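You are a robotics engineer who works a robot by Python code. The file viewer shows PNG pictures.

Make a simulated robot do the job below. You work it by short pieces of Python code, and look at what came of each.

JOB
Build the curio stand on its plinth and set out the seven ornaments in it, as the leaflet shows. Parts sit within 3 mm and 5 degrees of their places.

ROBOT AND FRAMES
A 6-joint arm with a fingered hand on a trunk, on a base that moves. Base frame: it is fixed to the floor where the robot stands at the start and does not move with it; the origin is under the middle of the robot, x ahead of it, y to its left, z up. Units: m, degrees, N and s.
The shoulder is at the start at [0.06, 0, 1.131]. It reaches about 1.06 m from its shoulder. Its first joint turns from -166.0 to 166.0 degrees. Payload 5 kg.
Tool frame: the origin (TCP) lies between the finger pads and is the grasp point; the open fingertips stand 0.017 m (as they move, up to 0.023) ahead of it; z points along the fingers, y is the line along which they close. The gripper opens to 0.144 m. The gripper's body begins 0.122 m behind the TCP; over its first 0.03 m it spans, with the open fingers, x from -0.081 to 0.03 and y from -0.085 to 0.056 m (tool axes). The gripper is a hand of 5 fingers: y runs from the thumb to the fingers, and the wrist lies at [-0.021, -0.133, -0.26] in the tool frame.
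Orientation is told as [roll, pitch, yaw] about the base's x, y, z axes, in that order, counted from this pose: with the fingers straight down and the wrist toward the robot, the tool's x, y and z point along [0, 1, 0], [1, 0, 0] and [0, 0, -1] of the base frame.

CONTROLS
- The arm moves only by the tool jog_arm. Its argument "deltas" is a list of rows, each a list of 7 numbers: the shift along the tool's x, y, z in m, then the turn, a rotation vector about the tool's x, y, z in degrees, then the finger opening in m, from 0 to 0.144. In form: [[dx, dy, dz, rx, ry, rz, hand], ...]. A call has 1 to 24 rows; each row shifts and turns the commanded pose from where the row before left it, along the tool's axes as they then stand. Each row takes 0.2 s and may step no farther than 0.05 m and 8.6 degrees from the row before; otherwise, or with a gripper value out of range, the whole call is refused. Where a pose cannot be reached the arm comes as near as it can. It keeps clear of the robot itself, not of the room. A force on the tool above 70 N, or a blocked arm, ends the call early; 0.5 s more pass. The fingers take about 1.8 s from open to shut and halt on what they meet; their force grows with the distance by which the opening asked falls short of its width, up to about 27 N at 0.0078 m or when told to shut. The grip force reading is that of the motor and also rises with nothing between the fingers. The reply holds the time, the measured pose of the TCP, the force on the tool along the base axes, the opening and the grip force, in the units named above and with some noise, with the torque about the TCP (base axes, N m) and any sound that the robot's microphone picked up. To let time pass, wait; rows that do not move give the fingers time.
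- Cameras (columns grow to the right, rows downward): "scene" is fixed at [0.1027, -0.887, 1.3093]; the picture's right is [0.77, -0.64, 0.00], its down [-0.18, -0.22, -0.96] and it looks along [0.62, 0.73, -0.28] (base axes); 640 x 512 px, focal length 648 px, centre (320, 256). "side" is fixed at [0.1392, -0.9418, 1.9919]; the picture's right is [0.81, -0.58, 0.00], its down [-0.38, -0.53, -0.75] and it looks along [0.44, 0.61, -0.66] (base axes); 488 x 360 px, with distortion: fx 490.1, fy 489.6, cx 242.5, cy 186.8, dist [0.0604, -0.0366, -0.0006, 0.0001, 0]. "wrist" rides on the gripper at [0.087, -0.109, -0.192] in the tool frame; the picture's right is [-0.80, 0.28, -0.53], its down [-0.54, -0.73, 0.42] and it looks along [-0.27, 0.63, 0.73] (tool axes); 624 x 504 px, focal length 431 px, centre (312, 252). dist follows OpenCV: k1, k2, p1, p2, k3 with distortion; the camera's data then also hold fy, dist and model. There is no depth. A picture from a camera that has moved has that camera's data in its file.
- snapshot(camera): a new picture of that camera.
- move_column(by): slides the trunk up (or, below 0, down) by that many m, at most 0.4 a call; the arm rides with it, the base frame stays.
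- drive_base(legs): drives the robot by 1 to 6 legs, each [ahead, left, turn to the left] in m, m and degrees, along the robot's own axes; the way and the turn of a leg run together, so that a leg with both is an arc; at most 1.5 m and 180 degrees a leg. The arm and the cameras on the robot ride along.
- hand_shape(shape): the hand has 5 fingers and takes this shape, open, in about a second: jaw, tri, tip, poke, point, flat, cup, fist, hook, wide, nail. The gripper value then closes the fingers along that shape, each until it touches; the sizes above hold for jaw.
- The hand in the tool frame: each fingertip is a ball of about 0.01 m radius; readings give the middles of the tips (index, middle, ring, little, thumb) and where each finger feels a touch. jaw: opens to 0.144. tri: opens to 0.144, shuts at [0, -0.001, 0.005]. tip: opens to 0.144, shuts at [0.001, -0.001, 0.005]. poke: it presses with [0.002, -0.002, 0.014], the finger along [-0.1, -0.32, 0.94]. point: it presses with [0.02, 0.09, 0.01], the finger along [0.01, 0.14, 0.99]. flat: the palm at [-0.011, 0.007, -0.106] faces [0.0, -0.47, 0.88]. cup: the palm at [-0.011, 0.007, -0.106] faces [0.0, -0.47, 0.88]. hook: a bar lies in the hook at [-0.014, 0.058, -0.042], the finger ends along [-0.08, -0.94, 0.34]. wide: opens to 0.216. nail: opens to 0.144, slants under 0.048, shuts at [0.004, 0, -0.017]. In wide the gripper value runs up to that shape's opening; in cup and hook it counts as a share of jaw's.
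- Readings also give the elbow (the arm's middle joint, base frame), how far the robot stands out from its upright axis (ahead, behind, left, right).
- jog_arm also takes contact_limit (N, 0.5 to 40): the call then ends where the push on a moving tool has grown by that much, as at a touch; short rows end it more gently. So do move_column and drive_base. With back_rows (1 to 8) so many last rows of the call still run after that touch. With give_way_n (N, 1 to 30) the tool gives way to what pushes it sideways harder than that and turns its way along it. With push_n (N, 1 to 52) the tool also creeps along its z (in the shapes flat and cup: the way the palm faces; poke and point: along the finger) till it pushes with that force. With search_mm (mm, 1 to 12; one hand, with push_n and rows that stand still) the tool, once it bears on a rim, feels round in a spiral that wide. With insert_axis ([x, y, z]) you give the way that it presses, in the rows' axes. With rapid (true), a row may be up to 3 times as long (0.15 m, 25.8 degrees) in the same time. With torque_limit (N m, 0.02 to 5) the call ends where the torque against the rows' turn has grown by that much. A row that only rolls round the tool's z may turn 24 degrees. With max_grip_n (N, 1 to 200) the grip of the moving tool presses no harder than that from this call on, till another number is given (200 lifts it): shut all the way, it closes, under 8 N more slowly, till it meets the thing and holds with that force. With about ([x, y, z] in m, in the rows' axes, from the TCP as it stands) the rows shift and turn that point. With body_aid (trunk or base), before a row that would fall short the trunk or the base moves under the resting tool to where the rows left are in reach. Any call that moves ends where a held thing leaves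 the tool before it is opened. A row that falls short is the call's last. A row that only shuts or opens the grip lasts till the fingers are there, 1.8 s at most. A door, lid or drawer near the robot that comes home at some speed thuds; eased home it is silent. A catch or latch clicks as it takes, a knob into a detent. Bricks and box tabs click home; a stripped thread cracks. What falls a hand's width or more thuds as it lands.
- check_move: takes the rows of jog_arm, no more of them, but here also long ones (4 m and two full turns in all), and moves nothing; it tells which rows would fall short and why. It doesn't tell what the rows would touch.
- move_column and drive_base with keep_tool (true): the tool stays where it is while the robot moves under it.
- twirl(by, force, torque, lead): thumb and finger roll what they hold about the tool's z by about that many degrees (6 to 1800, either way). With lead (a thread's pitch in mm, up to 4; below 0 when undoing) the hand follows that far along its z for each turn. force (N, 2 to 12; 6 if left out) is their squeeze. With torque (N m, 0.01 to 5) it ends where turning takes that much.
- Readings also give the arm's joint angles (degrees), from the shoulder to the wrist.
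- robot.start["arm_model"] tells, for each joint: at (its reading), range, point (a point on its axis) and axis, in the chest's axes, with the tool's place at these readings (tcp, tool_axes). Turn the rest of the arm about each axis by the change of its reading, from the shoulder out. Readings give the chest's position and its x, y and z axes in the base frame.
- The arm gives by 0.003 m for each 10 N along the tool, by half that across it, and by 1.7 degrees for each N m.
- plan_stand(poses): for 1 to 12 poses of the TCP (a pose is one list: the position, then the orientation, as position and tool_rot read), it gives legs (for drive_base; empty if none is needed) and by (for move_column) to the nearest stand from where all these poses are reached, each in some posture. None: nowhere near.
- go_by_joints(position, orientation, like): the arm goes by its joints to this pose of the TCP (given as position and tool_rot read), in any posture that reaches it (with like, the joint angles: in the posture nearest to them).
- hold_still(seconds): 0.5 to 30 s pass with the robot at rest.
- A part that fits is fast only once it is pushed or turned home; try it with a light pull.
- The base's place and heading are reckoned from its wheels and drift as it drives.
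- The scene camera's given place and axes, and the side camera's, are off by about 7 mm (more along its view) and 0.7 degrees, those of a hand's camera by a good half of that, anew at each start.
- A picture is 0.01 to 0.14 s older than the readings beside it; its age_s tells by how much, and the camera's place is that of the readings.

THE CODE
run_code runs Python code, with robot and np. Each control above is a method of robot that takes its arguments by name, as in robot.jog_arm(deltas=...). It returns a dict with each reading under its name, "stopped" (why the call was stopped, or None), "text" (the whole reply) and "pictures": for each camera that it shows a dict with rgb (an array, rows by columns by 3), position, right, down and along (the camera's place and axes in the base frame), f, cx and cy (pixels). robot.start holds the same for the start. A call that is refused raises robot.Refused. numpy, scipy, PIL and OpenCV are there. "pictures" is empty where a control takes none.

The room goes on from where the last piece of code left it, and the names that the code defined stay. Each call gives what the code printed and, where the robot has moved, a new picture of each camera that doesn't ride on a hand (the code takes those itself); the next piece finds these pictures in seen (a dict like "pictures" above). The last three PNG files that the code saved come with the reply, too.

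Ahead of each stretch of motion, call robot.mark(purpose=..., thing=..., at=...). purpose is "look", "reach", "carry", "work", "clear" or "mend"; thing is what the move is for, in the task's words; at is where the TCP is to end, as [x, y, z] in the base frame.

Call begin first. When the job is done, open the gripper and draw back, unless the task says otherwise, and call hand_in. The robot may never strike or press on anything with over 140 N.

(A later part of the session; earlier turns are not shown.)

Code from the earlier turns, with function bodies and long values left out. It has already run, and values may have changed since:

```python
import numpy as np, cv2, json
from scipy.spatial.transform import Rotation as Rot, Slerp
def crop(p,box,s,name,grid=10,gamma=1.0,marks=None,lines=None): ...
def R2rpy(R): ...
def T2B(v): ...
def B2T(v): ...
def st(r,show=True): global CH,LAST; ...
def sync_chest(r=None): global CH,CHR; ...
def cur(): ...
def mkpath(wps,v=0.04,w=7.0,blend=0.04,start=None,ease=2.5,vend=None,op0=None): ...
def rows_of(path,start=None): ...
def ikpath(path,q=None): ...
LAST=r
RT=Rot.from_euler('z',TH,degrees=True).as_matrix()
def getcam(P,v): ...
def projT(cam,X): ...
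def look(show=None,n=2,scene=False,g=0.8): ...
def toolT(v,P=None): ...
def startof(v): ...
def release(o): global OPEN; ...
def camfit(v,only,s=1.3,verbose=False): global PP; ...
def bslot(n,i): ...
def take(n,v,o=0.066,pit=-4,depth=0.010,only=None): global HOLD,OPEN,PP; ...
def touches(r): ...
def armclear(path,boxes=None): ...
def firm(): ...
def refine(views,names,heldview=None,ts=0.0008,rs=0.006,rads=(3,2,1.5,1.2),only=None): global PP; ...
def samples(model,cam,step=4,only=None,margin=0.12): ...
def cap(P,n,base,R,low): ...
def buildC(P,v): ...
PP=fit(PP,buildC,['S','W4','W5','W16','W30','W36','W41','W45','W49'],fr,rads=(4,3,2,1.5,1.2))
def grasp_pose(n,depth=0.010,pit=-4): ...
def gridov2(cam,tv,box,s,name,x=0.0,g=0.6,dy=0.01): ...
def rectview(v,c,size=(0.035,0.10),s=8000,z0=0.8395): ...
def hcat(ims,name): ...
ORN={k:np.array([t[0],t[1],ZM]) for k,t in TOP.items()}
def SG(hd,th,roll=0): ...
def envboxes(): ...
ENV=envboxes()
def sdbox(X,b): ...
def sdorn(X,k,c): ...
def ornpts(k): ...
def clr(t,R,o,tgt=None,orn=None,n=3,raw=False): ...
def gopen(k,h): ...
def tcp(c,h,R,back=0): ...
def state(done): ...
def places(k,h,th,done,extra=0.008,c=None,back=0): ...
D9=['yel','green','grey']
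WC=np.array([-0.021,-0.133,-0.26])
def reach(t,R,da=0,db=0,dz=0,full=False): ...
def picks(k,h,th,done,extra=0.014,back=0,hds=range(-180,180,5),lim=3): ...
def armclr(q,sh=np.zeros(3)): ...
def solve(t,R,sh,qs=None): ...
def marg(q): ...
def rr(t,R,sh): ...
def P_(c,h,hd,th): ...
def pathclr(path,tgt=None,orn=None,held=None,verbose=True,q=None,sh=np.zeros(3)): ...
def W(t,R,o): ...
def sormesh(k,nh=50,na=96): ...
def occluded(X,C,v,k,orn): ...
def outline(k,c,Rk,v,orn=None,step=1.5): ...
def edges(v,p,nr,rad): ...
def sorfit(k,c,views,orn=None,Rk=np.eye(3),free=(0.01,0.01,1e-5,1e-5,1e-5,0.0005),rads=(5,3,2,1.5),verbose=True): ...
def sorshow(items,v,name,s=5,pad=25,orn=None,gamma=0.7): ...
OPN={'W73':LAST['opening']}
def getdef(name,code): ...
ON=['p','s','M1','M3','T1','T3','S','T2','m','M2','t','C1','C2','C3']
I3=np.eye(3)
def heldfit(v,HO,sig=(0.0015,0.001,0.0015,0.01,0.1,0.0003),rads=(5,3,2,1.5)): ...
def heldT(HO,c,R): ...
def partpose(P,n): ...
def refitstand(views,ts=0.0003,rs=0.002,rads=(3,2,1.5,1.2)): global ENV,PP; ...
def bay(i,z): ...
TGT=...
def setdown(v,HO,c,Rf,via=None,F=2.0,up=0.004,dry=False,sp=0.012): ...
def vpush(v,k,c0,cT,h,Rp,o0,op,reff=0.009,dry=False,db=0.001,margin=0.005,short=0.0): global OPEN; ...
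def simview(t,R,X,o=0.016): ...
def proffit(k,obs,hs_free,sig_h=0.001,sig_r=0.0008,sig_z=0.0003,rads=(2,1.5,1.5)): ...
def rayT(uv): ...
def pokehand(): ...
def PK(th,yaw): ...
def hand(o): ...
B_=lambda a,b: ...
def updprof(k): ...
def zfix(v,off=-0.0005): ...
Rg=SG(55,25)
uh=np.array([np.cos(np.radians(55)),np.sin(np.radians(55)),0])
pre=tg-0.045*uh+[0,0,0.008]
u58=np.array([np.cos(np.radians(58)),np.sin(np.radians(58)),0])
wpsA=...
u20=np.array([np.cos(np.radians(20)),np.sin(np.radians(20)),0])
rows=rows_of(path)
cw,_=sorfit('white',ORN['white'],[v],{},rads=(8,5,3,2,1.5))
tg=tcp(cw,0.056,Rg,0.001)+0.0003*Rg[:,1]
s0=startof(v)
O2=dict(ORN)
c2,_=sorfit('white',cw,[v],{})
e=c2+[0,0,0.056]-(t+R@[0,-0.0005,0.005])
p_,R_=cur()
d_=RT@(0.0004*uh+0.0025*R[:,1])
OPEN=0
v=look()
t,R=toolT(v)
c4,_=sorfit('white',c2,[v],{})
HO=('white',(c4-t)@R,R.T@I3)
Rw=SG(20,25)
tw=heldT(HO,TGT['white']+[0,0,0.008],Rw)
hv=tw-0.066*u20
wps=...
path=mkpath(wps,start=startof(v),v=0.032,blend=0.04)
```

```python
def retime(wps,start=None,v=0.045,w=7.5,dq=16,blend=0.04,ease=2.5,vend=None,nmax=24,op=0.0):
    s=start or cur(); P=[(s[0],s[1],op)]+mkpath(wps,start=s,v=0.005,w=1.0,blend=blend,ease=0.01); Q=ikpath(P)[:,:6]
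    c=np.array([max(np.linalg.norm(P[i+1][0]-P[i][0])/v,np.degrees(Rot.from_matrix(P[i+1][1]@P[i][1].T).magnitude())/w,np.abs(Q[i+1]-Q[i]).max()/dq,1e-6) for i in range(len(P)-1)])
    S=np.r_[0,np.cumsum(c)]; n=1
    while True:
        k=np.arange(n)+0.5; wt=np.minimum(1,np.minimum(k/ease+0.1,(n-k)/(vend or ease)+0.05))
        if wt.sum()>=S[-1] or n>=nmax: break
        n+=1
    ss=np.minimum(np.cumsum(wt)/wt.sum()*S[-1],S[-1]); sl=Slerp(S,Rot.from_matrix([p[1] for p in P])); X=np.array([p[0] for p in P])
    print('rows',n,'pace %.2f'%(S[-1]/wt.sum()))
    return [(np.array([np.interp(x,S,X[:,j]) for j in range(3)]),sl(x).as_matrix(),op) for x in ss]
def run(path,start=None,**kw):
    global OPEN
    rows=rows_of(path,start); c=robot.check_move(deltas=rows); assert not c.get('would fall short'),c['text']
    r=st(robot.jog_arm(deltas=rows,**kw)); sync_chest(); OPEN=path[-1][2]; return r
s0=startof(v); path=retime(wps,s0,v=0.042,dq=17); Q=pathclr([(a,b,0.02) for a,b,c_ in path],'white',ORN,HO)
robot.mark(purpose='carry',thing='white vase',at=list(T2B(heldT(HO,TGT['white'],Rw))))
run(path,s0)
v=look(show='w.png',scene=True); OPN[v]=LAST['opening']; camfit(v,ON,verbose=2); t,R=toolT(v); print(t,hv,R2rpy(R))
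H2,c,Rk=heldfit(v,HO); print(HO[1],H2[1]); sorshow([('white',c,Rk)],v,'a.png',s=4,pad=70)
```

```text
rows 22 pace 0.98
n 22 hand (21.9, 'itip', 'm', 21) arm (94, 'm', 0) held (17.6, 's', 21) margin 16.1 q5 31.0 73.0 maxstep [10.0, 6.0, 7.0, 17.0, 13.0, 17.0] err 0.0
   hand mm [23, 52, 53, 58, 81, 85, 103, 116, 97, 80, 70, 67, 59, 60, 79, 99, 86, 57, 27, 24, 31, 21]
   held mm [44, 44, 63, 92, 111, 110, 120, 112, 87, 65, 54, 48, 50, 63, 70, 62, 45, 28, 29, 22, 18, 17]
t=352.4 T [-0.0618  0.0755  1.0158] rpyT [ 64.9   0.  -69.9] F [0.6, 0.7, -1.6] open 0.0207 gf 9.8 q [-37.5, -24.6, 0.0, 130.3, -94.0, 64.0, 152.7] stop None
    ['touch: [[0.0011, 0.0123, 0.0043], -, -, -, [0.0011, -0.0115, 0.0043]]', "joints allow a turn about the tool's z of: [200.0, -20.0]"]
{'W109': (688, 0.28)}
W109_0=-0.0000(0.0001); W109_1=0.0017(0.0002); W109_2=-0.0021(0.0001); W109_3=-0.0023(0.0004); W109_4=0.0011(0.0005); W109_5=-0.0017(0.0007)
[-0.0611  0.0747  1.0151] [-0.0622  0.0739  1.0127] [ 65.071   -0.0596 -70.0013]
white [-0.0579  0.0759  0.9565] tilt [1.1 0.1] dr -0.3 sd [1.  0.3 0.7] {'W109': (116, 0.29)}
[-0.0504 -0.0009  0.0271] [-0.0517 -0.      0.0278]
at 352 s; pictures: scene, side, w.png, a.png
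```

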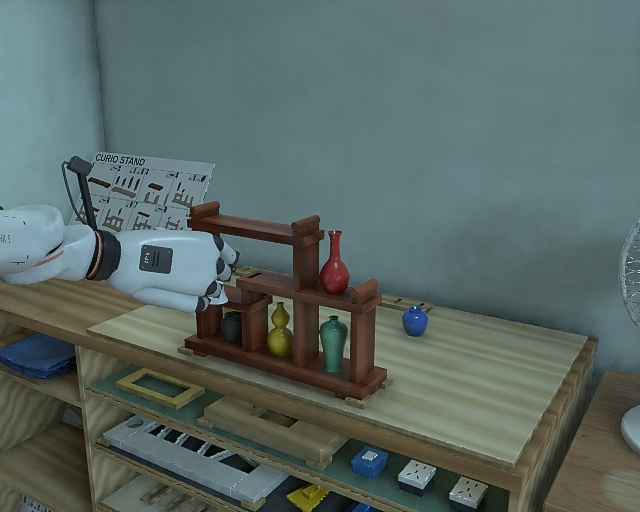

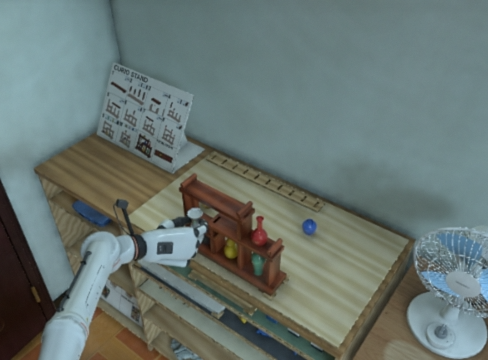

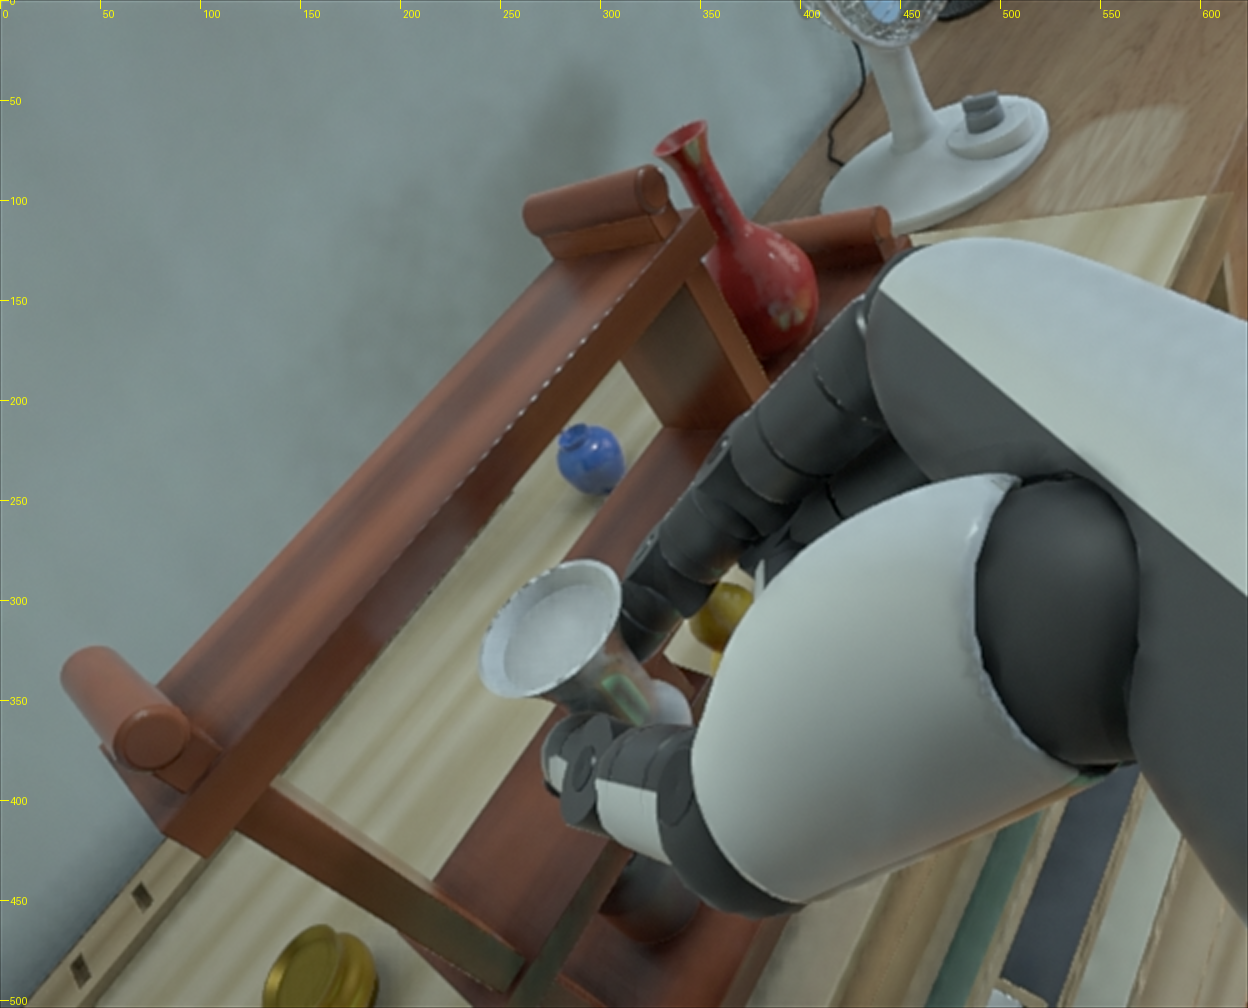

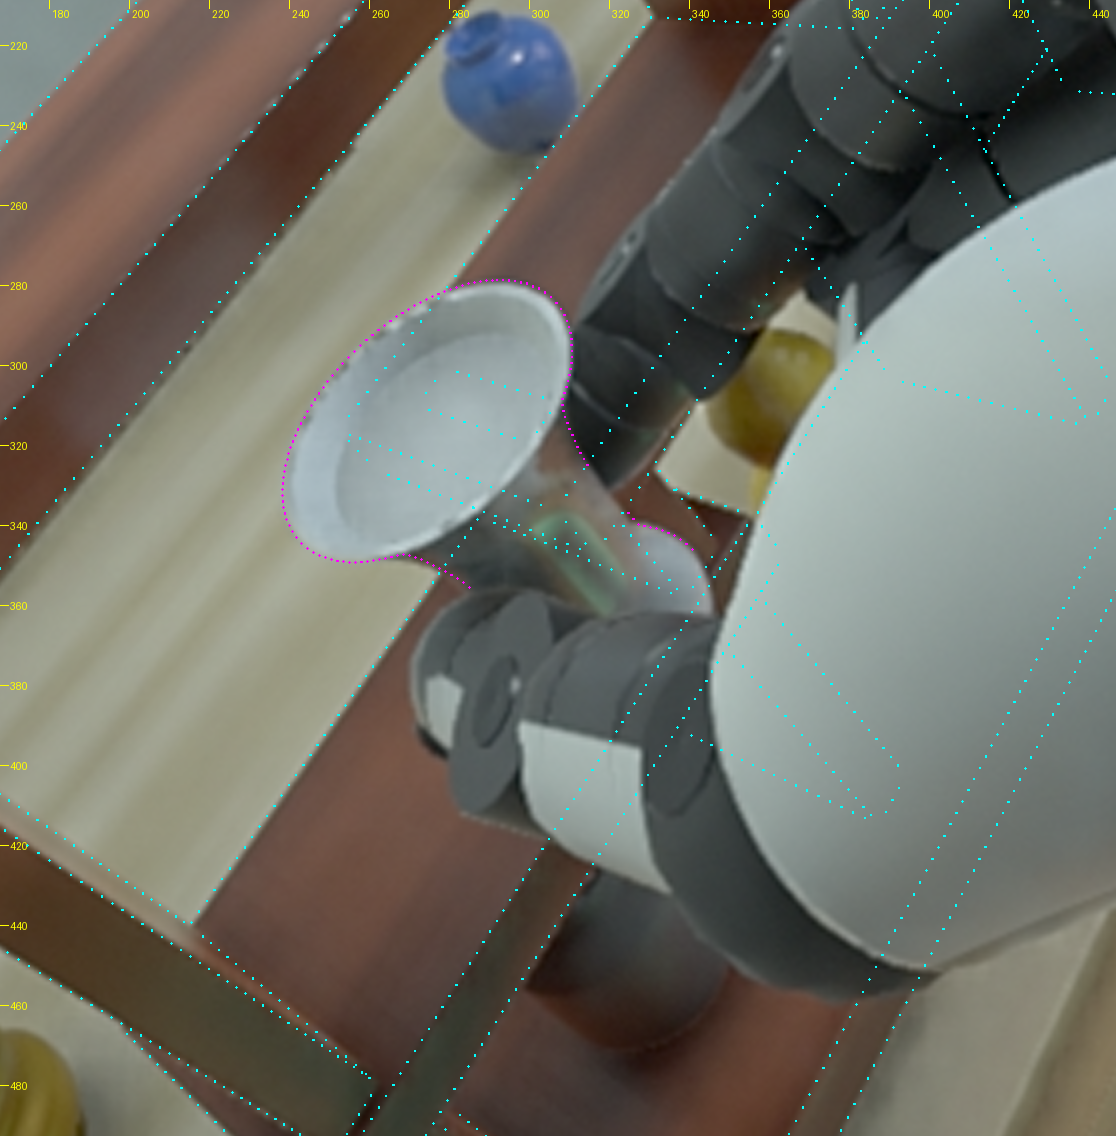

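```python
HO=('white',(HO[1]+H2[1])/2,HO[2]); Rw=SG(19,25)
def setdown(v,HO,c,Rf,via=None,F=1.6,up=0.004,dry=False,sp=0.012):
    s=startof(v); g=heldT(HO,c,Rf)
    wps=[W(x,Rf,0) for x in (via or [])]+[W(g+[0,0,up],Rf,0)]
    path=mkpath(wps,start=s,v=sp,ease=1.5,blend=0.008,op0=0)+[(T2B(g+[0,0,z]),RT@Rf,0) for z in (0.0015,0,-0.001,-0.002,-0.0028)]
    pathclr([(a,b,LAST['opening']) for a,b,_ in path[:-3]],HO[0],ORN,HO)
    rows=rows_of(path,s); assert not robot.check_move(deltas=rows).get('would fall short')
    if not dry: return st(robot.jog_arm(deltas=rows,contact_limit=F))
g=heldT(HO,TGT['white'],Rw)
setdown(v,HO,TGT['white'],Rw,via=[g+[-0.035,-0.006,0.005]],up=0.003,F=2.0)
v=look(scene=True); OPN[v]=LAST['opening']; camfit(v,ON); t,R=toolT(v); print(t,g,clr(t,R,0.029,'white',ORN))
for vs in ([v],['S'+v[1:]],[v,'S'+v[1:]]): c,Rk=sorfit('white',TGT['white'],vs,{}); print((c-TGT['white'])*1000)
sorshow([('white',c,Rk)],v,'a.png',s=4,pad=70); sorshow([('white',c,Rk)],'S'+v[1:],'b.png',s=8,pad=30)
```

```text
n 9 hand (7.3, 'index', 't', 6) arm (201, 'C1.c', 6) held (0.4, 's', 8) margin 14.3 q5 61.0 64.0 maxstep [1.0, 2.0, 2.0, 1.0, 1.0, 1.0] err 0.0
   hand mm [19, 14, 13, 13, 14, 9, 7, 8, 9]
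   held mm [13, 7, 5, 4, 4, 3, 3, 1, 0]
t=356.4 T [-0.001   0.0968  1.0061] rpyT [ 64.9   0.  -70.8] F [-0.2, 0.8, 0.2] open 0.0207 gf 9.9 q [-34.8, -12.9, 0.0, 122.1, -95.9, 61.3, 157.2] stop stopped in row 11: the force on the tool changed by as much as was asked; the commanded pose now lies on the row's line, as far along as the tool got
    ['touch: [[0.0012, 0.0127, 0.0047], -, -, -, [0.0006, -0.0107, 0.0042]]', "joints allow a turn about the tool's z of: [200.0, -60.0]", "stopped in row 11: the force on the tool changed by as much as was asked; the commanded pose now lies on the row's line, as far along as the tool got"]
[0.0001 0.0965 1.0055] [-0.0004  0.0969  1.0054] [(7.3, 'ttip', 'T2'), (9.1, 'index', 't'), (10.4, 'ring', 'm')]
white [0.0052 0.0981 0.9476] tilt [0. 0.] dr -0.1 sd [0.2 0.1 0. ] {'W110': (54, 0.44)}
[ 2.6167 -0.3638 -0.    ]
Traceback (most recent call last):
  File "code141", line 12, in <module>
    for vs in ([v],['S'+v[1:]],[v,'S'+v[1:]]): c,Rk=sorfit('white',TGT['white'],vs,{}); print((c-TGT['white'])*1000)
                                                    ~~~~~~^^^^^^^^^^^^^^^^^^^^^^^^^^^^
  File "code92", line 56, in sorfit
    r0=np.concatenate(rs(x)); J=np.stack([(np.concatenate(rs(x+np.eye(6)[i]*sg[i]*0.01))-r0)/0.01 for i in range(6)],1); dz=np.zeros(6)
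ValueError: need at least one array to concatenate
at 356 s; pictures: scene, side
```

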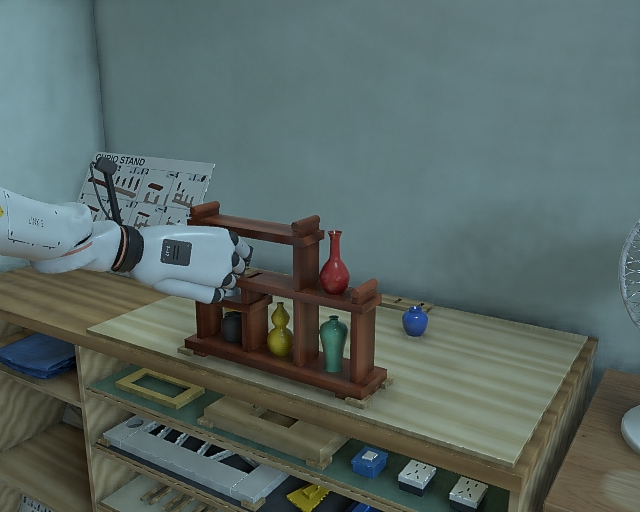

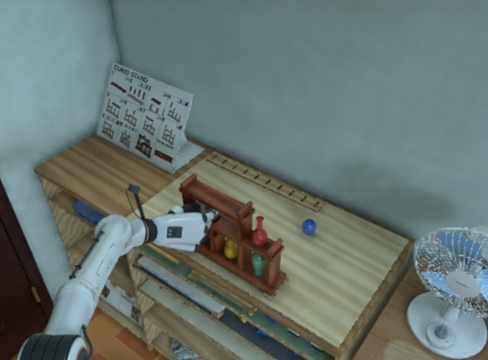

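```python
sorshow([('white',c,Rk)],v,'a.png',s=6,pad=30)
cam=getcam(PP,'S'+v[1:]); an=np.linspace(0,2*np.pi,25)
ring=lambda c,h,r:projT(cam,c+np.c_[r*np.cos(an),r*np.sin(an),0*an+h])
crop(cam,(200,225,270,310),14,'b.png',grid=10,gamma=0.7,lines=[ring(TGT['white'],0,0.017),ring(TGT['white'],0.086,0.0215)])
H3,c3,R3=heldfit(v,HO); print((c3-TGT['white'])*1000)
print((sorfit('grey',ORN['grey'],['W109'],{})[0]-TGT['grey'])*1000,(sorfit('red',ORN['red'],['W109','W110','S110'],{})[0]-TGT['red'])*1000)
```

```text
white [0.0024 0.0987 0.9481] tilt [ 1.5 -0.6] dr 0.1 sd [1.  0.4 1. ] {'W110': (57, 0.2)}
[-0.2004  0.2823  0.5455]
grey [0.0016 0.0974 0.8636] tilt [-0. -0.] dr 0.1 sd [0.5 0.5 0. ] {'W109': (20, 0.39)}
red [ 0.0029 -0.1015  0.9876] tilt [0. 0.] dr 0.3 sd [0.1 0.1 0. ] {'W109': (89, 0.31), 'W110': (58, 0.5), 'S110': (102, 0.16)}
[-1.026  -1.044   0.0147] [ 0.5659  0.0245 -0.0025]
at 356 s; pictures: a.png, b.png
```

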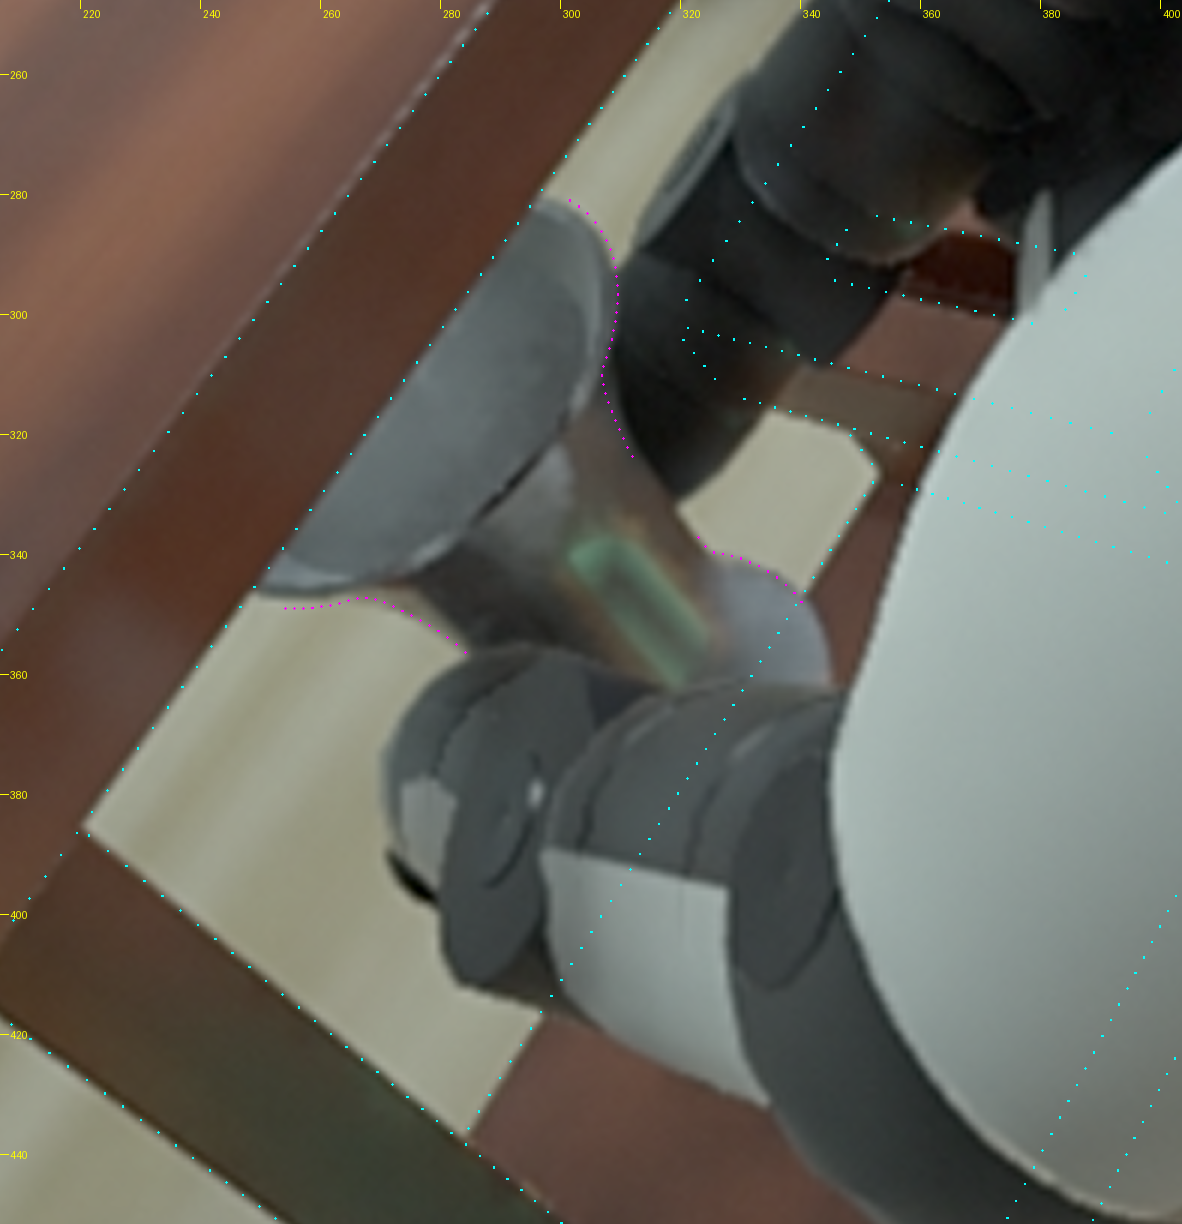

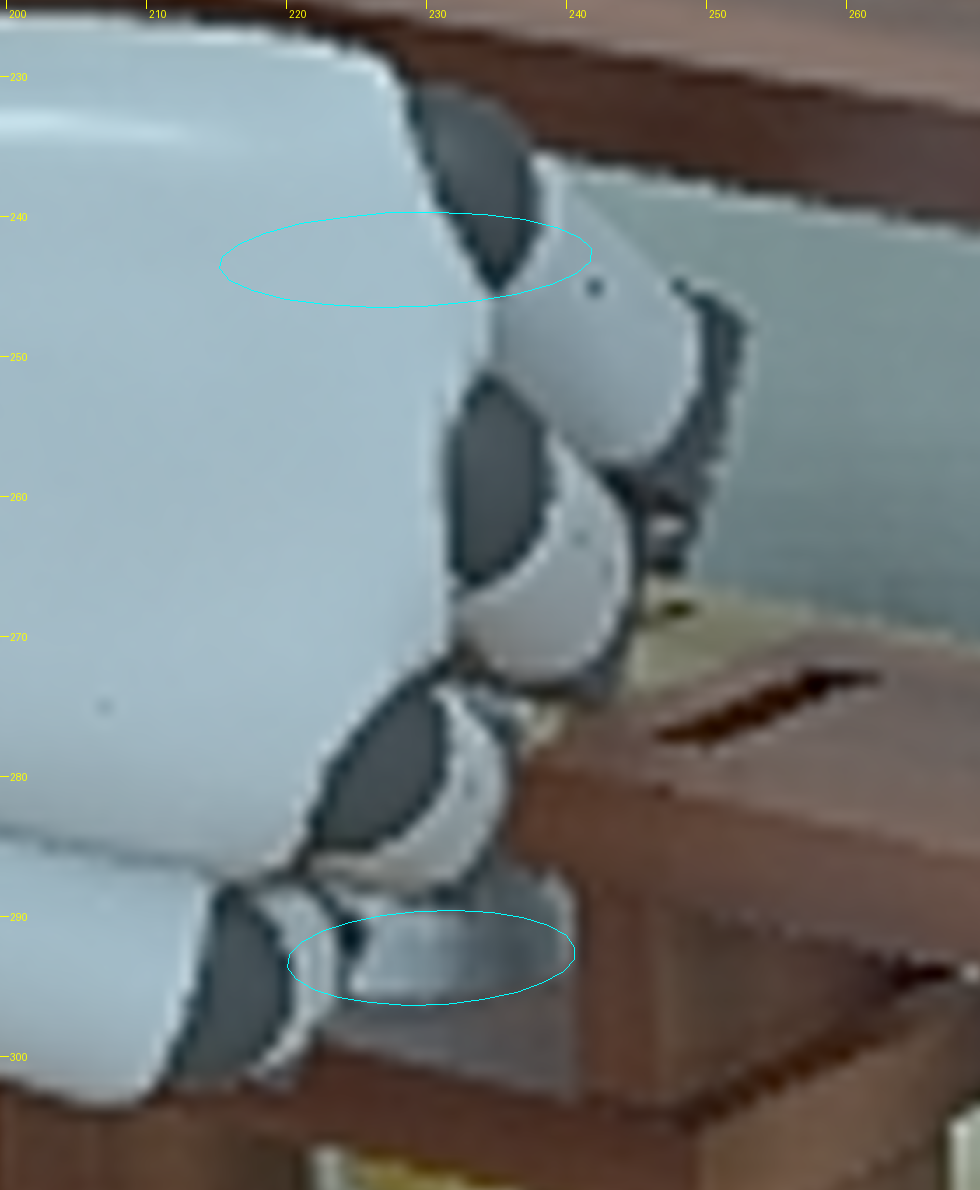

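```python
p_,R_=cur(); d_=RT@np.array([-0.0012,0.0003,0])
r=st(robot.jog_arm(deltas=rows_of([(p_+d_+[0,0,z],R_,0.0) for z in (0.0003,-0.0005,-0.0012)]),contact_limit=2.0))
robot.mark(purpose='clear',thing='white vase',at=list(T2B((-0.07,0.08,1.02))))
r=release(0.030)
v=look(scene=True); OPN[v]=LAST['opening']; camfit(v,ON); t,R=toolT(v); print(t,LAST['fingertips'][::4])
c,Rk=sorfit('white',TGT['white'],[v],{}); print((c-TGT['white'])*1000); ORN['white']=TGT['white']+[0.0005,0,0]
# plan the way to the blue jar or the gold censer
s0=startof(v); u19=np.array([np.cos(np.radians(19)),np.sin(np.radians(19)),0])
for hd,th in [(20,55),(10,65),(30,70),(0,50)]:
    R_=SG(hd,th); tg=tcp(ORN['gold'],0.018,R_); q=solve(tg,R_,np.zeros(3),[[-20,10,110,-90,80,130]]); print(hd,th,clr(tg,R_,0.064,None,ORN),[(x.round().tolist(),armclr(x)) for x in q])
    R_=SG(hd+15,th); tg=tcp(TGT['gold'],0.018,R_); q=solve(tg,R_,np.zeros(3),[[-20,10,110,-90,80,130]]); print('     ',clr(tg,R_,0.058,'gold',ORN),[(x.round().tolist(),armclr(x)) for x in q])
```

```text
t=357.7 T [-0.0032  0.0963  1.0058] rpyT [ 64.9   0.  -70.8] F [1.2, 0.5, 0.2] open 0.0207 gf 9.8 q [-35.1, -13.2, 0.0, 122.4, -95.9, 61.6, 157.2] stop stopped in row 3: the force on the tool changed by as much as was asked; the commanded pose now lies on the row's line, as far along as the tool got
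    ['touch: [[0.0004, 0.0118, 0.0048], -, -, -, [0.0019, -0.0109, 0.004]]', "joints allow a turn about the tool's z of: [200.0, -60.0]", "stopped in row 3: the force on the tool changed by as much as was asked; the commanded pose now lies on the row's line, as far along as the tool got"]
t=359.2 T [-0.0031  0.0964  1.0059] rpyT [ 64.9   0.  -70.8] F [0.7, 0.4, 0.3] open 0.0299 gf 0.1 q [-35.0, -13.2, 0.0, 122.4, -95.9, 61.6, 157.2] stop None
    ['mean force: [0.13, 0.06, -0.1]', "joints allow a turn about the tool's z of: [200.0, -60.0]"]
[-0.0043  0.0964  1.0064] [[-0.0002, 0.0251, 0.0065], [-0.0002, -0.0265, 0.0046]]
white [0.0014 0.0985 0.9476] tilt [0. 0.] dr 0.2 sd [0.2 0.1 0. ] {'W111': (69, 0.36)}
[-1.1697  0.0169 -0.    ]
20 55 [(-16.8, 'palm', 's'), (-9.8, 'palm', 'M1'), (-7.4, 'palm', 'T2')] [([-33.0, 31.0, 74.0, -72.0, 74.0, 114.0], (64, 't'))]
      [(7.5, 'ttip', 't'), (23.5, 'ring', 'C2.c'), (29.5, 'ring', 'C2')] [([-19.0, -10.0, 92.0, -51.0, 70.0, 74.0], (238, 'C1.c'))]
10 65 [(-0.4, 'palm', 's'), (5.1, 'palm', 'T2'), (6.6, 'palm', 'M1')] [([-34.0, 45.0, 48.0, -75.0, 102.0, 94.0], (71, 't'))]
      [(7.5, 'itip', 't'), (38.1, 'ring', 'C2.c'), (43.4, 'ttip', 'C1.c')] [([-24.0, 1.0, 77.0, -66.0, 95.0, 68.0], (224, 'C1.c'))]
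30 70 [(7.1, 'itip', 'mat'), (7.5, 'itip', 'gold'), (10.1, 'palm', 'T2')] [([-31.0, 36.0, 60.0, -64.0, 83.0, 83.0], (45, 'C1.c'))]
      [(7.5, 'itip', 't'), (34.6, 'ring', 'C2.c'), (41.5, 'ring', 'C2')] [([-17.0, -1.0, 78.0, -50.0, 84.0, 47.0], (240, 'C1.c'))]
0 50 [(2.3, 'palm', 'M1'), (5.8, 'palm', 's'), (6.9, 'ttip', 'mat')] [([-37.0, 42.0, 59.0, -83.0, 98.0, 121.0], (102, 't'))]
      [(7.4, 'ttip', 't'), (33.1, 'mid', 'C2.c'), (39.0, 'mid', 'C2')] [([-28.0, -6.0, 90.0, -73.0, 86.0, 97.0], (215, 'C1.c'))]
at 359 s; pictures: scene, side
```

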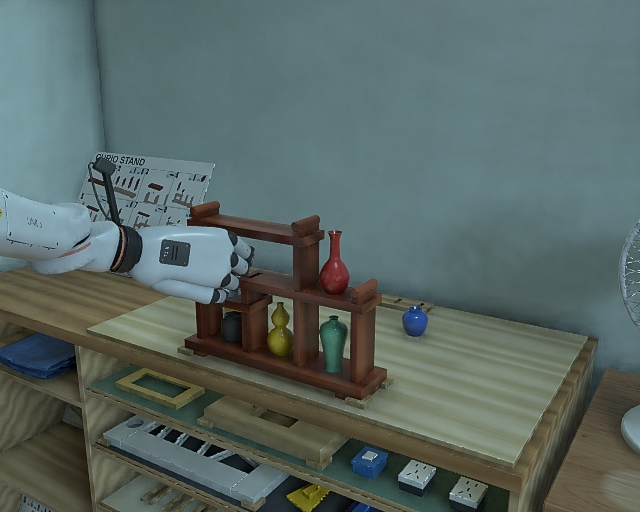

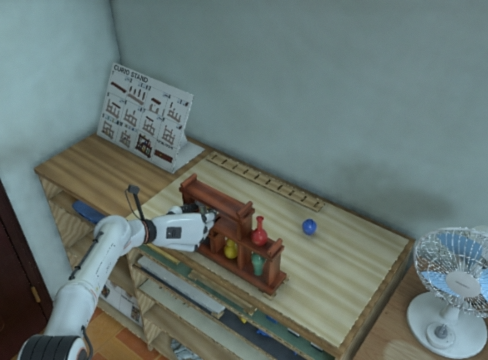

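```python
E2={k:b for k,b in ENV.items()}; 
for th in (55,70,76,82,88):
    out=[]
    for hd in (-15,-5,15,25,35,45):
        R_=SG(hd,th); tg=tcp(ORN['gold'],0.018,R_); q=solve(tg,R_,np.zeros(3),[[-30,30,70,-70,80,90]])
        c_=[x for x in clr(tg,R_,0.064,'gold',ORN,n=6) if x[2] not in('mat','table','gold')][0]
        out.append((hd,c_[0],)+((int(q[0][2]),armclr(q[0])[0]) if q else ()))
    print(th,out)
```

```text
55 [(-15, 24.8), (-5, 7.3, 42, 97), (15, -15.1, 69, 74), (25, -18.7, 77, 52), (35, -20.3, 83, 24), (45, -33.4, 87, -5)]
70 [(-15, 24.3), (-5, 10.9), (15, 11.5, 43, 61), (25, 12.3, 55, 52), (35, 6.9, 63, 36), (45, -2.9, 69, 15)]
76 [(-15, 28.3), (-5, 19.6), (15, 24.6, 20, 52), (25, 24.9, 42, 50), (35, 21.2, 52, 39), (45, 11.8, 60, 24)]
82 [(-15, 35.6), (-5, 30.8), (15, 36.3), (25, 38.4), (35, 36.5, 38, 40), (45, 30.7, 49, 31)]
88 [(-15, 43.6), (-5, 42.1), (15, 45.3), (25, 50.7), (35, 52.1), (45, 47.8, 33, 35)]
at 359 s; pictures: none, as the robot has not moved
```

```python
Rg=SG(28,78); tg=tcp(ORN['gold'],0.019,Rg); pre=tg+[-0.012,-0.002,0.05]; t=B2T(s0[0])
wps=[W(t-0.04*u19,Rw,0),W(t-0.072*u19+[0,0.004,0.003],Rw,0),W((-0.085,0.22,1.03),SG(16,42),0),W((0.03,0.29,1.0),SG(22,66),0),W((0.125,0.235,0.96),Rg,0),W(pre,Rg,0)]
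path=retime(wps,s0,v=0.04,blend=0.03,ease=3.5); path=[(a,b,0.03 if i<6 else min(0.066,0.03+0.012*(i-5))) for i,(a,b,c_) in enumerate(path)]
Q=pathclr(path,None,ORN); print([clr(B2T(p),RT.T@R_,o,None,ORN,n=1)[0] for p,R_,o in path[:4]+path[-7:]])
assert min(clr(B2T(p),RT.T@R_,o,None,ORN,raw=True) for p,R_,o in path[4:])>14
robot.mark(purpose='reach',thing='gold censer',at=list(T2B(tg)))
run(path,s0)
v=look(show='w.png',scene=True); OPN[v]=LAST['opening']; zfix(v); t,R=toolT(v); print(t,pre)
cG,_=sorfit('gold',ORN['gold'],[v],{},rads=(8,5,3,2,1.5))
for s_ in 'SD': print((sorfit('white',TGT['white'],[s_+v[1:]],{})[0]-TGT['white'])*1000)
```

```text
rows 19 pace 0.97
n 19 hand (0.9, 'palm', 't', 12) arm (63, 'C1.c', 18) held None margin 10.5 q5 62.0 126.0 maxstep [6.0, 10.0, 15.0, 5.0, 9.0, 14.0] err 0.0034
   hand mm [6, 6, 19, 39, 34, 37, 40, 21, 33, 38, 22, 4, 0, 8, 10, 12, 12, 13, 14]
[(6.2, 'itip', 'white'), (6.7, 'itip', 'm'), (19.0, 'itip', 'm'), (39.9, 'itip', 'white'), (0.9, 'palm', 't'), (8.3, 'palm', 't'), (10.8, 'palm', 't'), (12.0, 'palm', 't'), (12.5, 'palm', 't'), (13.4, 'palm', 't'), (14.2, 'palm', 't')]
Traceback (most recent call last):
  File "code145", line 5, in <module>
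    assert min(clr(B2T(p),RT.T@R_,o,None,ORN,raw=True) for p,R_,o in path[4:])>14
           ^^^^^^^^^^^^^^^^^^^^^^^^^^^^^^^^^^^^^^^^^^^^^^^^^^^^^^^^^^^^^^^^^^^^^^
AssertionError
at 359 s; pictures: none, as the robot has not moved
```

```python
def U(hd): return np.array([np.cos(np.radians(hd)),np.sin(np.radians(hd)),0])
def sim(wps,start,q,dz,o,tgt=None,orn=None,held=None):
    path=mkpath(wps,start=start,v=0.03,w=6,blend=0.035,op0=o); Q=pathclr([(a,b,o) for a,b,c_ in path],tgt,orn or ORN,held,q=q,sh=np.array([0,0,dz])); print('   q3',Q[:,2].min().round(),Q[:,2].max().round(),'end',Q[-1,:6].round(),'rmin',min(round(np.hypot(*(B2T(p+R_@WC)[:2]-[-0.628,-0.063])),3) for p,R_,o in path)); return path[-1][:2],Q[-1,:6]
dz=0.14
Rg=SG(35,80); tg=tcp(ORN['gold'],0.019,Rg); pre=tg+[-0.004,0,0.05]
a0=t-0.075*u19+[0,0.004,0.003]; q0_=ikpath([(T2B(a0),RT@Rw,0)])[0,:6]
wA=[W((-0.02,0.15,1.18),SG(26,55),0),W((0.14,0.20,1.11),SG(38,76),0),W(pre+[0.004,0,0.08],SG(37,80),0),W(pre,Rg,0),W(tg,Rg,0)]
s_,q_=sim(wA,(T2B(a0+[0,0,dz]),RT@Rw),q0_,dz,0.066,'gold')
Hg=('gold',(ORN['gold']-tg)@Rg,Rg.T); O2=dict(ORN); O2['gold']=None; Rs=SG(45,80); ts_=heldT(Hg,TGT['gold'],Rs)
wB=[W(tg+[0,0,0.1],SG(38,80),0),W((0.125,0.16,1.11),SG(45,80),0),W(ts_+[0.02,0.01,0.05],Rs,0),W(ts_+[0,0,0.012],Rs,0)]
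s_,q_=sim(wB,s_,q_,dz,0.048,'gold',O2,Hg)
O2['gold']=TGT['gold']
print(picks('blue',0.03,40,D9+['red','white','gold'],back=0.004,hds=range(20,130,10)))
for hb in (60,70):
    Rb=SG(hb,40); tb=tcp(ORN['blue'],0.03,Rb,0.004); preb=tb-0.05*U(hb)+[0,0,0.02]
    wC=[W(ts_+[0,0,0.07],Rs,0),W((0.13,-0.09,1.16),SG(55,60),0),W((0.21,-0.18,1.02),SG(hb,43),0),W(preb,Rb,0),W(tb,Rb,0)]
    s2,q2=sim(wC,s_,q_,dz,0.06,'blue',O2)
    Hb=('blue',(ORN['blue']-tb)@Rb,Rb.T); O3=dict(O2); O3['blue']=None; Rz_=SG(-15,40); tz=heldT(Hb,[-0.022,-0.0016,0.9876],Rz_)
    wD=[W(tb+[0,0,0.07],Rb,0),W((0.17,-0.10,1.17),SG(45,40),0),W((-0.02,-0.03,1.19),SG(0,40),0),W(tz-0.06*U(-15)+[0,0,0.12],Rz_,0),W(tz-0.045*U(-15)+[0,0,0.008],Rz_,0),W(tz,Rz_,0)]
    sim(wD,s2,q2,dz,0.044,'blue',O3,Hb)
```

```text
n 22 hand (8.0, 'itip', 'mat', 21) arm (53, 'C1.c', 21) held None margin 17.1 q5 68.0 98.0 maxstep [2.0, 8.0, 11.0, 6.0, 5.0, 11.0] err 0.0
   hand mm [69, 66, 65, 65, 69, 73, 65, 55, 57, 66, 66, 65, 61, 48, 44, 45, 33, 26, 22, 27, 15, 8]
   q3 42.0 130.0 end [-30.  46.  61. -62.  78.  82.] rmin 0.341
n 18 hand (16.5, 'itip', 'mat', 0) arm (56, 'C1.c', 0) held (12.5, 't', 17) margin 50.4 q5 78.0 91.0 maxstep [1.0, 5.0, 6.0, 1.0, 3.0, 4.0] err 0.0
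   hand mm [16, 27, 24, 27, 29, 39, 38, 41, 57, 57, 43, 29, 24, 38, 54, 42, 26, 20]
   held mm [91, 94, 103, 104, 103, 98, 90, 80, 74, 66, 54, 40, 37, 41, 46, 34, 18, 12]
   q3 52.0 90.0 end [-20.   2.  90. -54.  78.  54.] rmin 0.514
[(60, 12, 'lit-mat'), (70, 12, 'lit-mat'), (80, 12, 'lit-mat'), (90, 12, 'lit-mat'), (100, 12, 'lit-mat'), (110, 12, 'lit-mat'), (120, 12, 'lit-mat')]
n 23 hand (7.6, 'itip', 'gold', 0) arm (42, 'C3', 22) held None margin 57.9 q5 33.0 85.0 maxstep [5.0, 4.0, 4.0, 9.0, 7.0, 8.0] err 0.0
   hand mm [7, 18, 35, 40, 39, 45, 62, 64, 71, 77, 81, 88, 100, 108, 108, 103, 97, 95, 64, 37, 22, 15, 12]
   q3 80.0 89.0 end [ 18.  41.  84.  80.  33. -52.] rmin 0.514
n 29 hand (6.7, 'itip', 'M2', 28) arm (45, 'C3', 0) held (0.0, 'm', 28) margin 20.6 q5 27.0 110.0 maxstep [5.0, 5.0, 5.0, 20.0, 12.0, 23.0] err 0.0
   hand mm [21, 39, 54, 66, 73, 79, 87, 96, 101, 106, 112, 111, 99, 85, 79, 77, 76, 71, 67, 59, 50, 46, 42, 37, 28, 29, 24, 12, 6]
   held mm [168, 168, 169, 174, 177, 170, 165, 157, 149, 142, 138, 127, 109, 89, 71, 60, 57, 60, 59, 52, 45, 43, 41, 27, 20, 22, 8, 1, 0]
   q3 83.0 117.0 end [-34.   4. 114. -89.  94. 151.] rmin 0.43
n 23 hand (7.6, 'itip', 'gold', 0) arm (71, 'C3', 22) held None margin 57.9 q5 45.0 85.0 maxstep [5.0, 5.0, 4.0, 10.0, 7.0, 10.0] err 0.0
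   hand mm [7, 18, 35, 40, 39, 45, 63, 64, 72, 77, 81, 90, 102, 110, 109, 110, 108, 94, 64, 37, 22, 15, 12]
   q3 71.0 89.0 end [ 21.  46.  74.  66.  45. -50.] rmin 0.514
n 29 hand (6.7, 'itip', 'M2', 28) arm (74, 'C3', 0) held (0.0, 'm', 28) margin 20.6 q5 28.0 110.0 maxstep [5.0, 5.0, 5.0, 20.0, 12.0, 23.0] err 0.0
   hand mm [21, 41, 70, 93, 95, 100, 102, 106, 103, 107, 112, 111, 99, 85, 79, 77, 76, 71, 67, 59, 50, 46, 42, 37, 28, 29, 24, 12, 6]
   held mm [168, 168, 169, 174, 177, 170, 165, 156, 149, 142, 138, 128, 109, 89, 71, 60, 57, 60, 59, 52, 45, 43, 41, 27, 20, 22, 8, 1, 0]
   q3 73.0 117.0 end [-34.   4. 114. -89.  94. 151.] rmin 0.429
at 359 s; pictures: none, as the robot has not moved
```

```python
path=mkpath([W(t-0.04*u19+[0,0,0.002],Rw,0.03),W(a0,Rw,0.03)],start=s0,v=0.022,blend=0.02,op0=0.03); pathclr(path,None,ORN)
robot.mark(purpose='clear',thing='white vase',at=list(T2B(a0)))
run(path,s0)
v=look(scene=True); OPN[v]=LAST['opening']; camfit(v,ON); cw,_=sorfit('white',TGT['white'],[v],{}); print((cw-TGT['white'])*1000)
robot.mark(purpose='reach',thing='gold censer',at=list(T2B(tg)))
r=st(robot.move_column(by=0.14)); sync_chest(); assert not r['stopped']
wps=[W((-0.02,0.15,1.18),SG(26,55),0),W((0.145,0.20,1.11),SG(38,76),0),W(pre+[0.008,0,0.08],SG(37,80),0),W(pre,Rg,0)]
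path=retime(wps,v=0.04,blend=0.035); path=[(a,b,min(0.066,0.03+0.009*(i+1))) for i,(a,b,c_) in enumerate(path)]; pathclr(path,None,ORN)
assert min(clr(B2T(p),RT.T@R_,o,None,ORN,raw=True) for p,R_,o in path)>18
run(path)
v=look(show='w.png',scene=True); OPN[v]=LAST['opening']; zfix(v); t,R=toolT(v); print(t,pre)
cG,_=sorfit('gold',ORN['gold'],[v],{},rads=(8,5,3,2,1.5))
for s_ in 'SD': print((sorfit('white',TGT['white'],[s_+v[1:]],{})[0]-TGT['white'])*1000)
```

```text
n 6 hand (4.8, 'itip', 'white', 0) arm (209, 'C1.c', 0) held None margin 15.2 q5 62.0 68.0 maxstep [1.0, 3.0, 3.0, 0.0, 2.0, 1.0] err 0.0
   hand mm [4, 8, 8, 15, 25, 29]
t=360.8 T [-0.0739  0.0769  1.0072] rpyT [ 65.4  -0.1 -70.9] F [-0.3, -0.5, 0.3] open 0.03 gf 0.1 q [-39.9, -25.2, 0.0, 132.1, -95.9, 67.6, 154.2] stop None
    ["joints allow a turn about the tool's z of: [200.0, -20.0]"]
white [0.0019 0.0992 0.9476] tilt [ 0. -0.] dr -0.0 sd [0.2 0.1 0. ] {'W112': (150, 0.39)}
[-0.7194  0.7791 -0.0002]
t=363.1 T [-0.0744  0.0763  1.1479] rpyT [ 65.3  -0.1 -70.9] F [-0.7, 0.3, 0.1] open 0.03 gf 0.0 q [-39.9, -25.3, 0.0, 132.0, -95.7, 67.7, 153.9] stop None
rows 16 pace 0.97
n 16 hand (22.0, 'palm', 't', 15) arm (79, 'C1.c', 15) held None margin 17.4 q5 68.0 100.0 maxstep [2.0, 10.0, 14.0, 7.0, 6.0, 14.0] err 0.0
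   hand mm [68, 63, 63, 67, 73, 61, 56, 66, 66, 67, 52, 49, 39, 28, 22, 22]
t=367.4 T [0.1478 0.2131 0.9158] rpyT [ 10.3   0.3 -55.1] F [0.1, 0.5, 1.0] open 0.0638 gf 0.0 q [-30.2, 43.0, 0.0, 58.5, -62.4, 82.8, 76.2] stop None
    ["joints allow a turn about the tool's z of: [20.0, -60.0]"]
[0.1492 0.2119 0.9153] [0.1477 0.2119 0.9134]
gold [0.1536 0.2127 0.8395] tilt [0. 0.] dr 0.2 sd [0.1 0.1 0. ] {'W113': (126, 0.15)}
white [0.0024 0.0987 0.9476] tilt [ 0. -0.] dr -0.0 sd [0.7 0.6 0. ] {'S113': (82, 0.21)}
[-0.2239  0.2905  0.    ]
white [0.0013 0.0976 0.9476] tilt [ 0. -0.] dr -0.0 sd [1.  1.1 0. ] {'D113': (29, 0.11)}
[-1.2844 -0.8248 -0.    ]
at 367 s; pictures: scene, side, w.png
```

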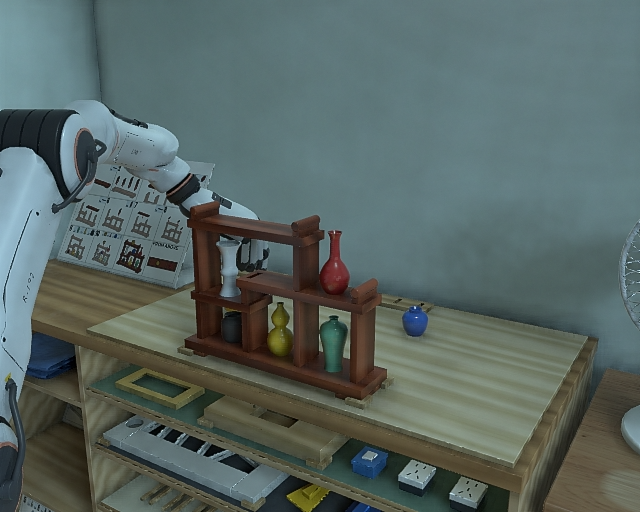

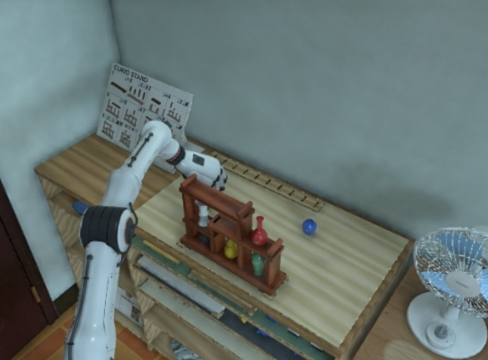

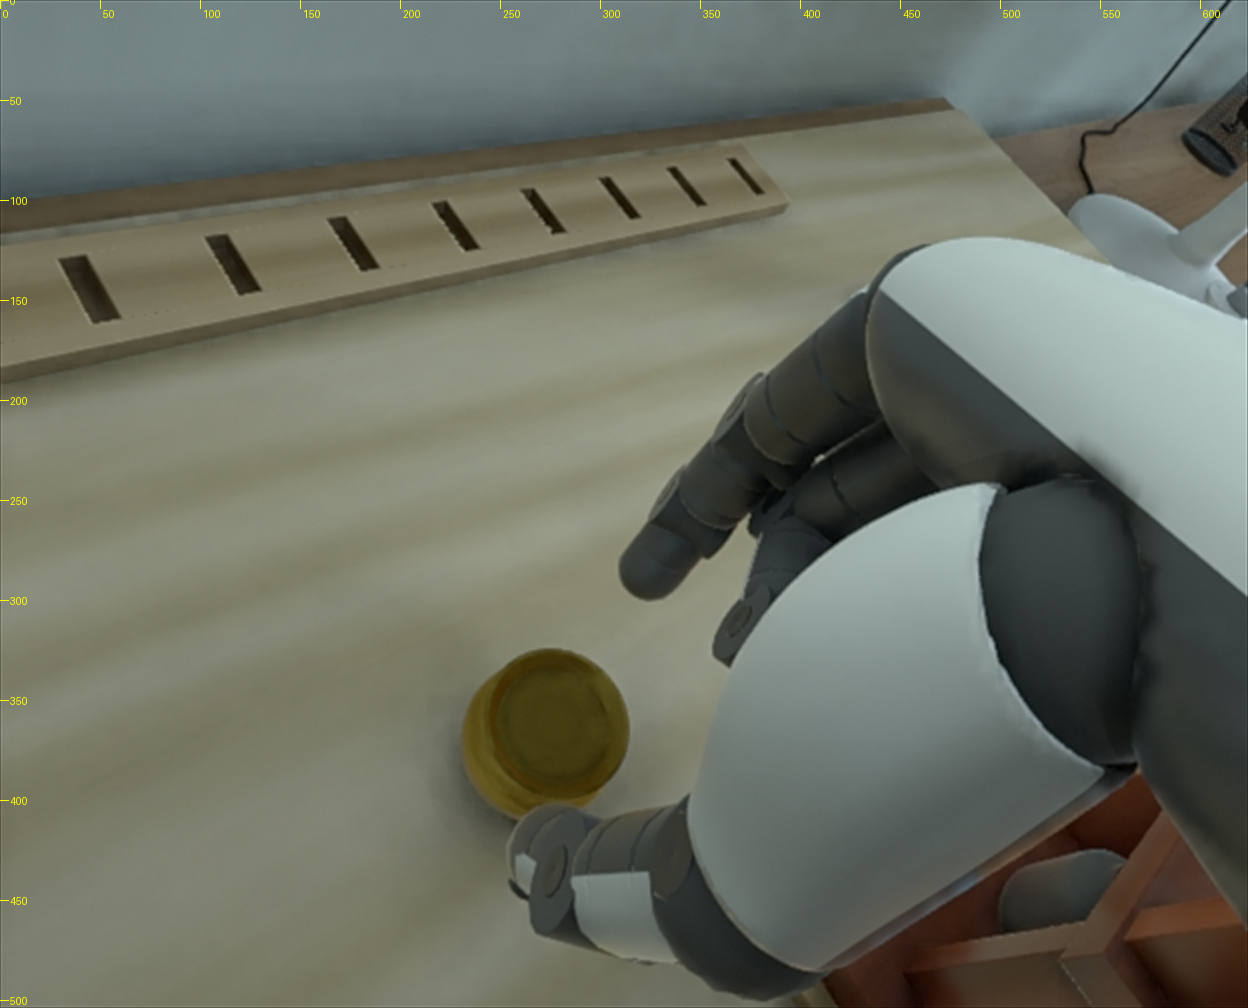

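```python
ORN['white']=np.array([0.0021,0.0988,TGT['white'][2]])
print([(h,round(gopen('gold',h),4)) for h in (0.026,0.028,0.029,0.03,0.031,0.033)])
tg=tcp(cG,0.0295,Rg)+0.0005*Rg[:,1]; s0=startof(v); O2=dict(ORN); O2['gold']=cG; uh=U(35)
path=mkpath([W(tg+[0,0,0.022],Rg,0.062),W(tg,Rg,0.062)],start=s0,v=0.015,blend=0.01); path=[(a,b,0.062) for a,b,c_ in path]; pathclr(path,None,O2)
run(path,s0)
v=look(); OPN[v]=LAST['opening']; zfix(v); t,R=toolT(v); c2,_=sorfit('gold',cG,[v],{}); e=c2+[0,0,0.0295]-(t+R@[0,-0.0005,0.005]); print('from pinch: fwd %.1f right %.1f up %.1f'%(e@uh*1000,e@R[:,1]*1000,e[2]*1000),LAST['fingertips'][::4])
sorshow([('gold',c2,I3)],v,'a.png',s=4,pad=60)
```

```text
[(0.026, np.float64(0.042)), (0.028, np.float64(0.0405)), (0.029, np.float64(0.04)), (0.03, np.float64(0.04)), (0.031, np.float64(0.0405)), (0.033, np.float64(0.0415))]
n 5 hand (8.9, 'ttip', 'gold', 3) arm (57, 'C1.c', 4) held None margin 56.6 q5 79.0 82.0 maxstep [0.0, 1.0, 1.0, 0.0, 1.0, 1.0] err 0.0
   hand mm [23, 16, 9, 8, 9]
t=368.7 T [0.1508 0.213  0.8731] rpyT [  9.7   0.2 -55. ] F [-0.2, 0.0, 0.5] open 0.0615 gf 0.1 q [-30.0, 45.4, 0.0, 60.3, -61.9, 79.2, 79.7] stop None
    ["joints allow a turn about the tool's z of: [20.0, -60.0]"]
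gold [0.1534 0.2143 0.8395] tilt [0. 0.] dr 0.3 sd [0.1 0.1 0. ] {'W114': (116, 0.15)}
from pinch: fwd 1.0 right -0.7 up 1.3 [[-0.0005, 0.0412, 0.0063], [0.0001, -0.0423, 0.0036]]
at 369 s; pictures: scene, side, a.png
```

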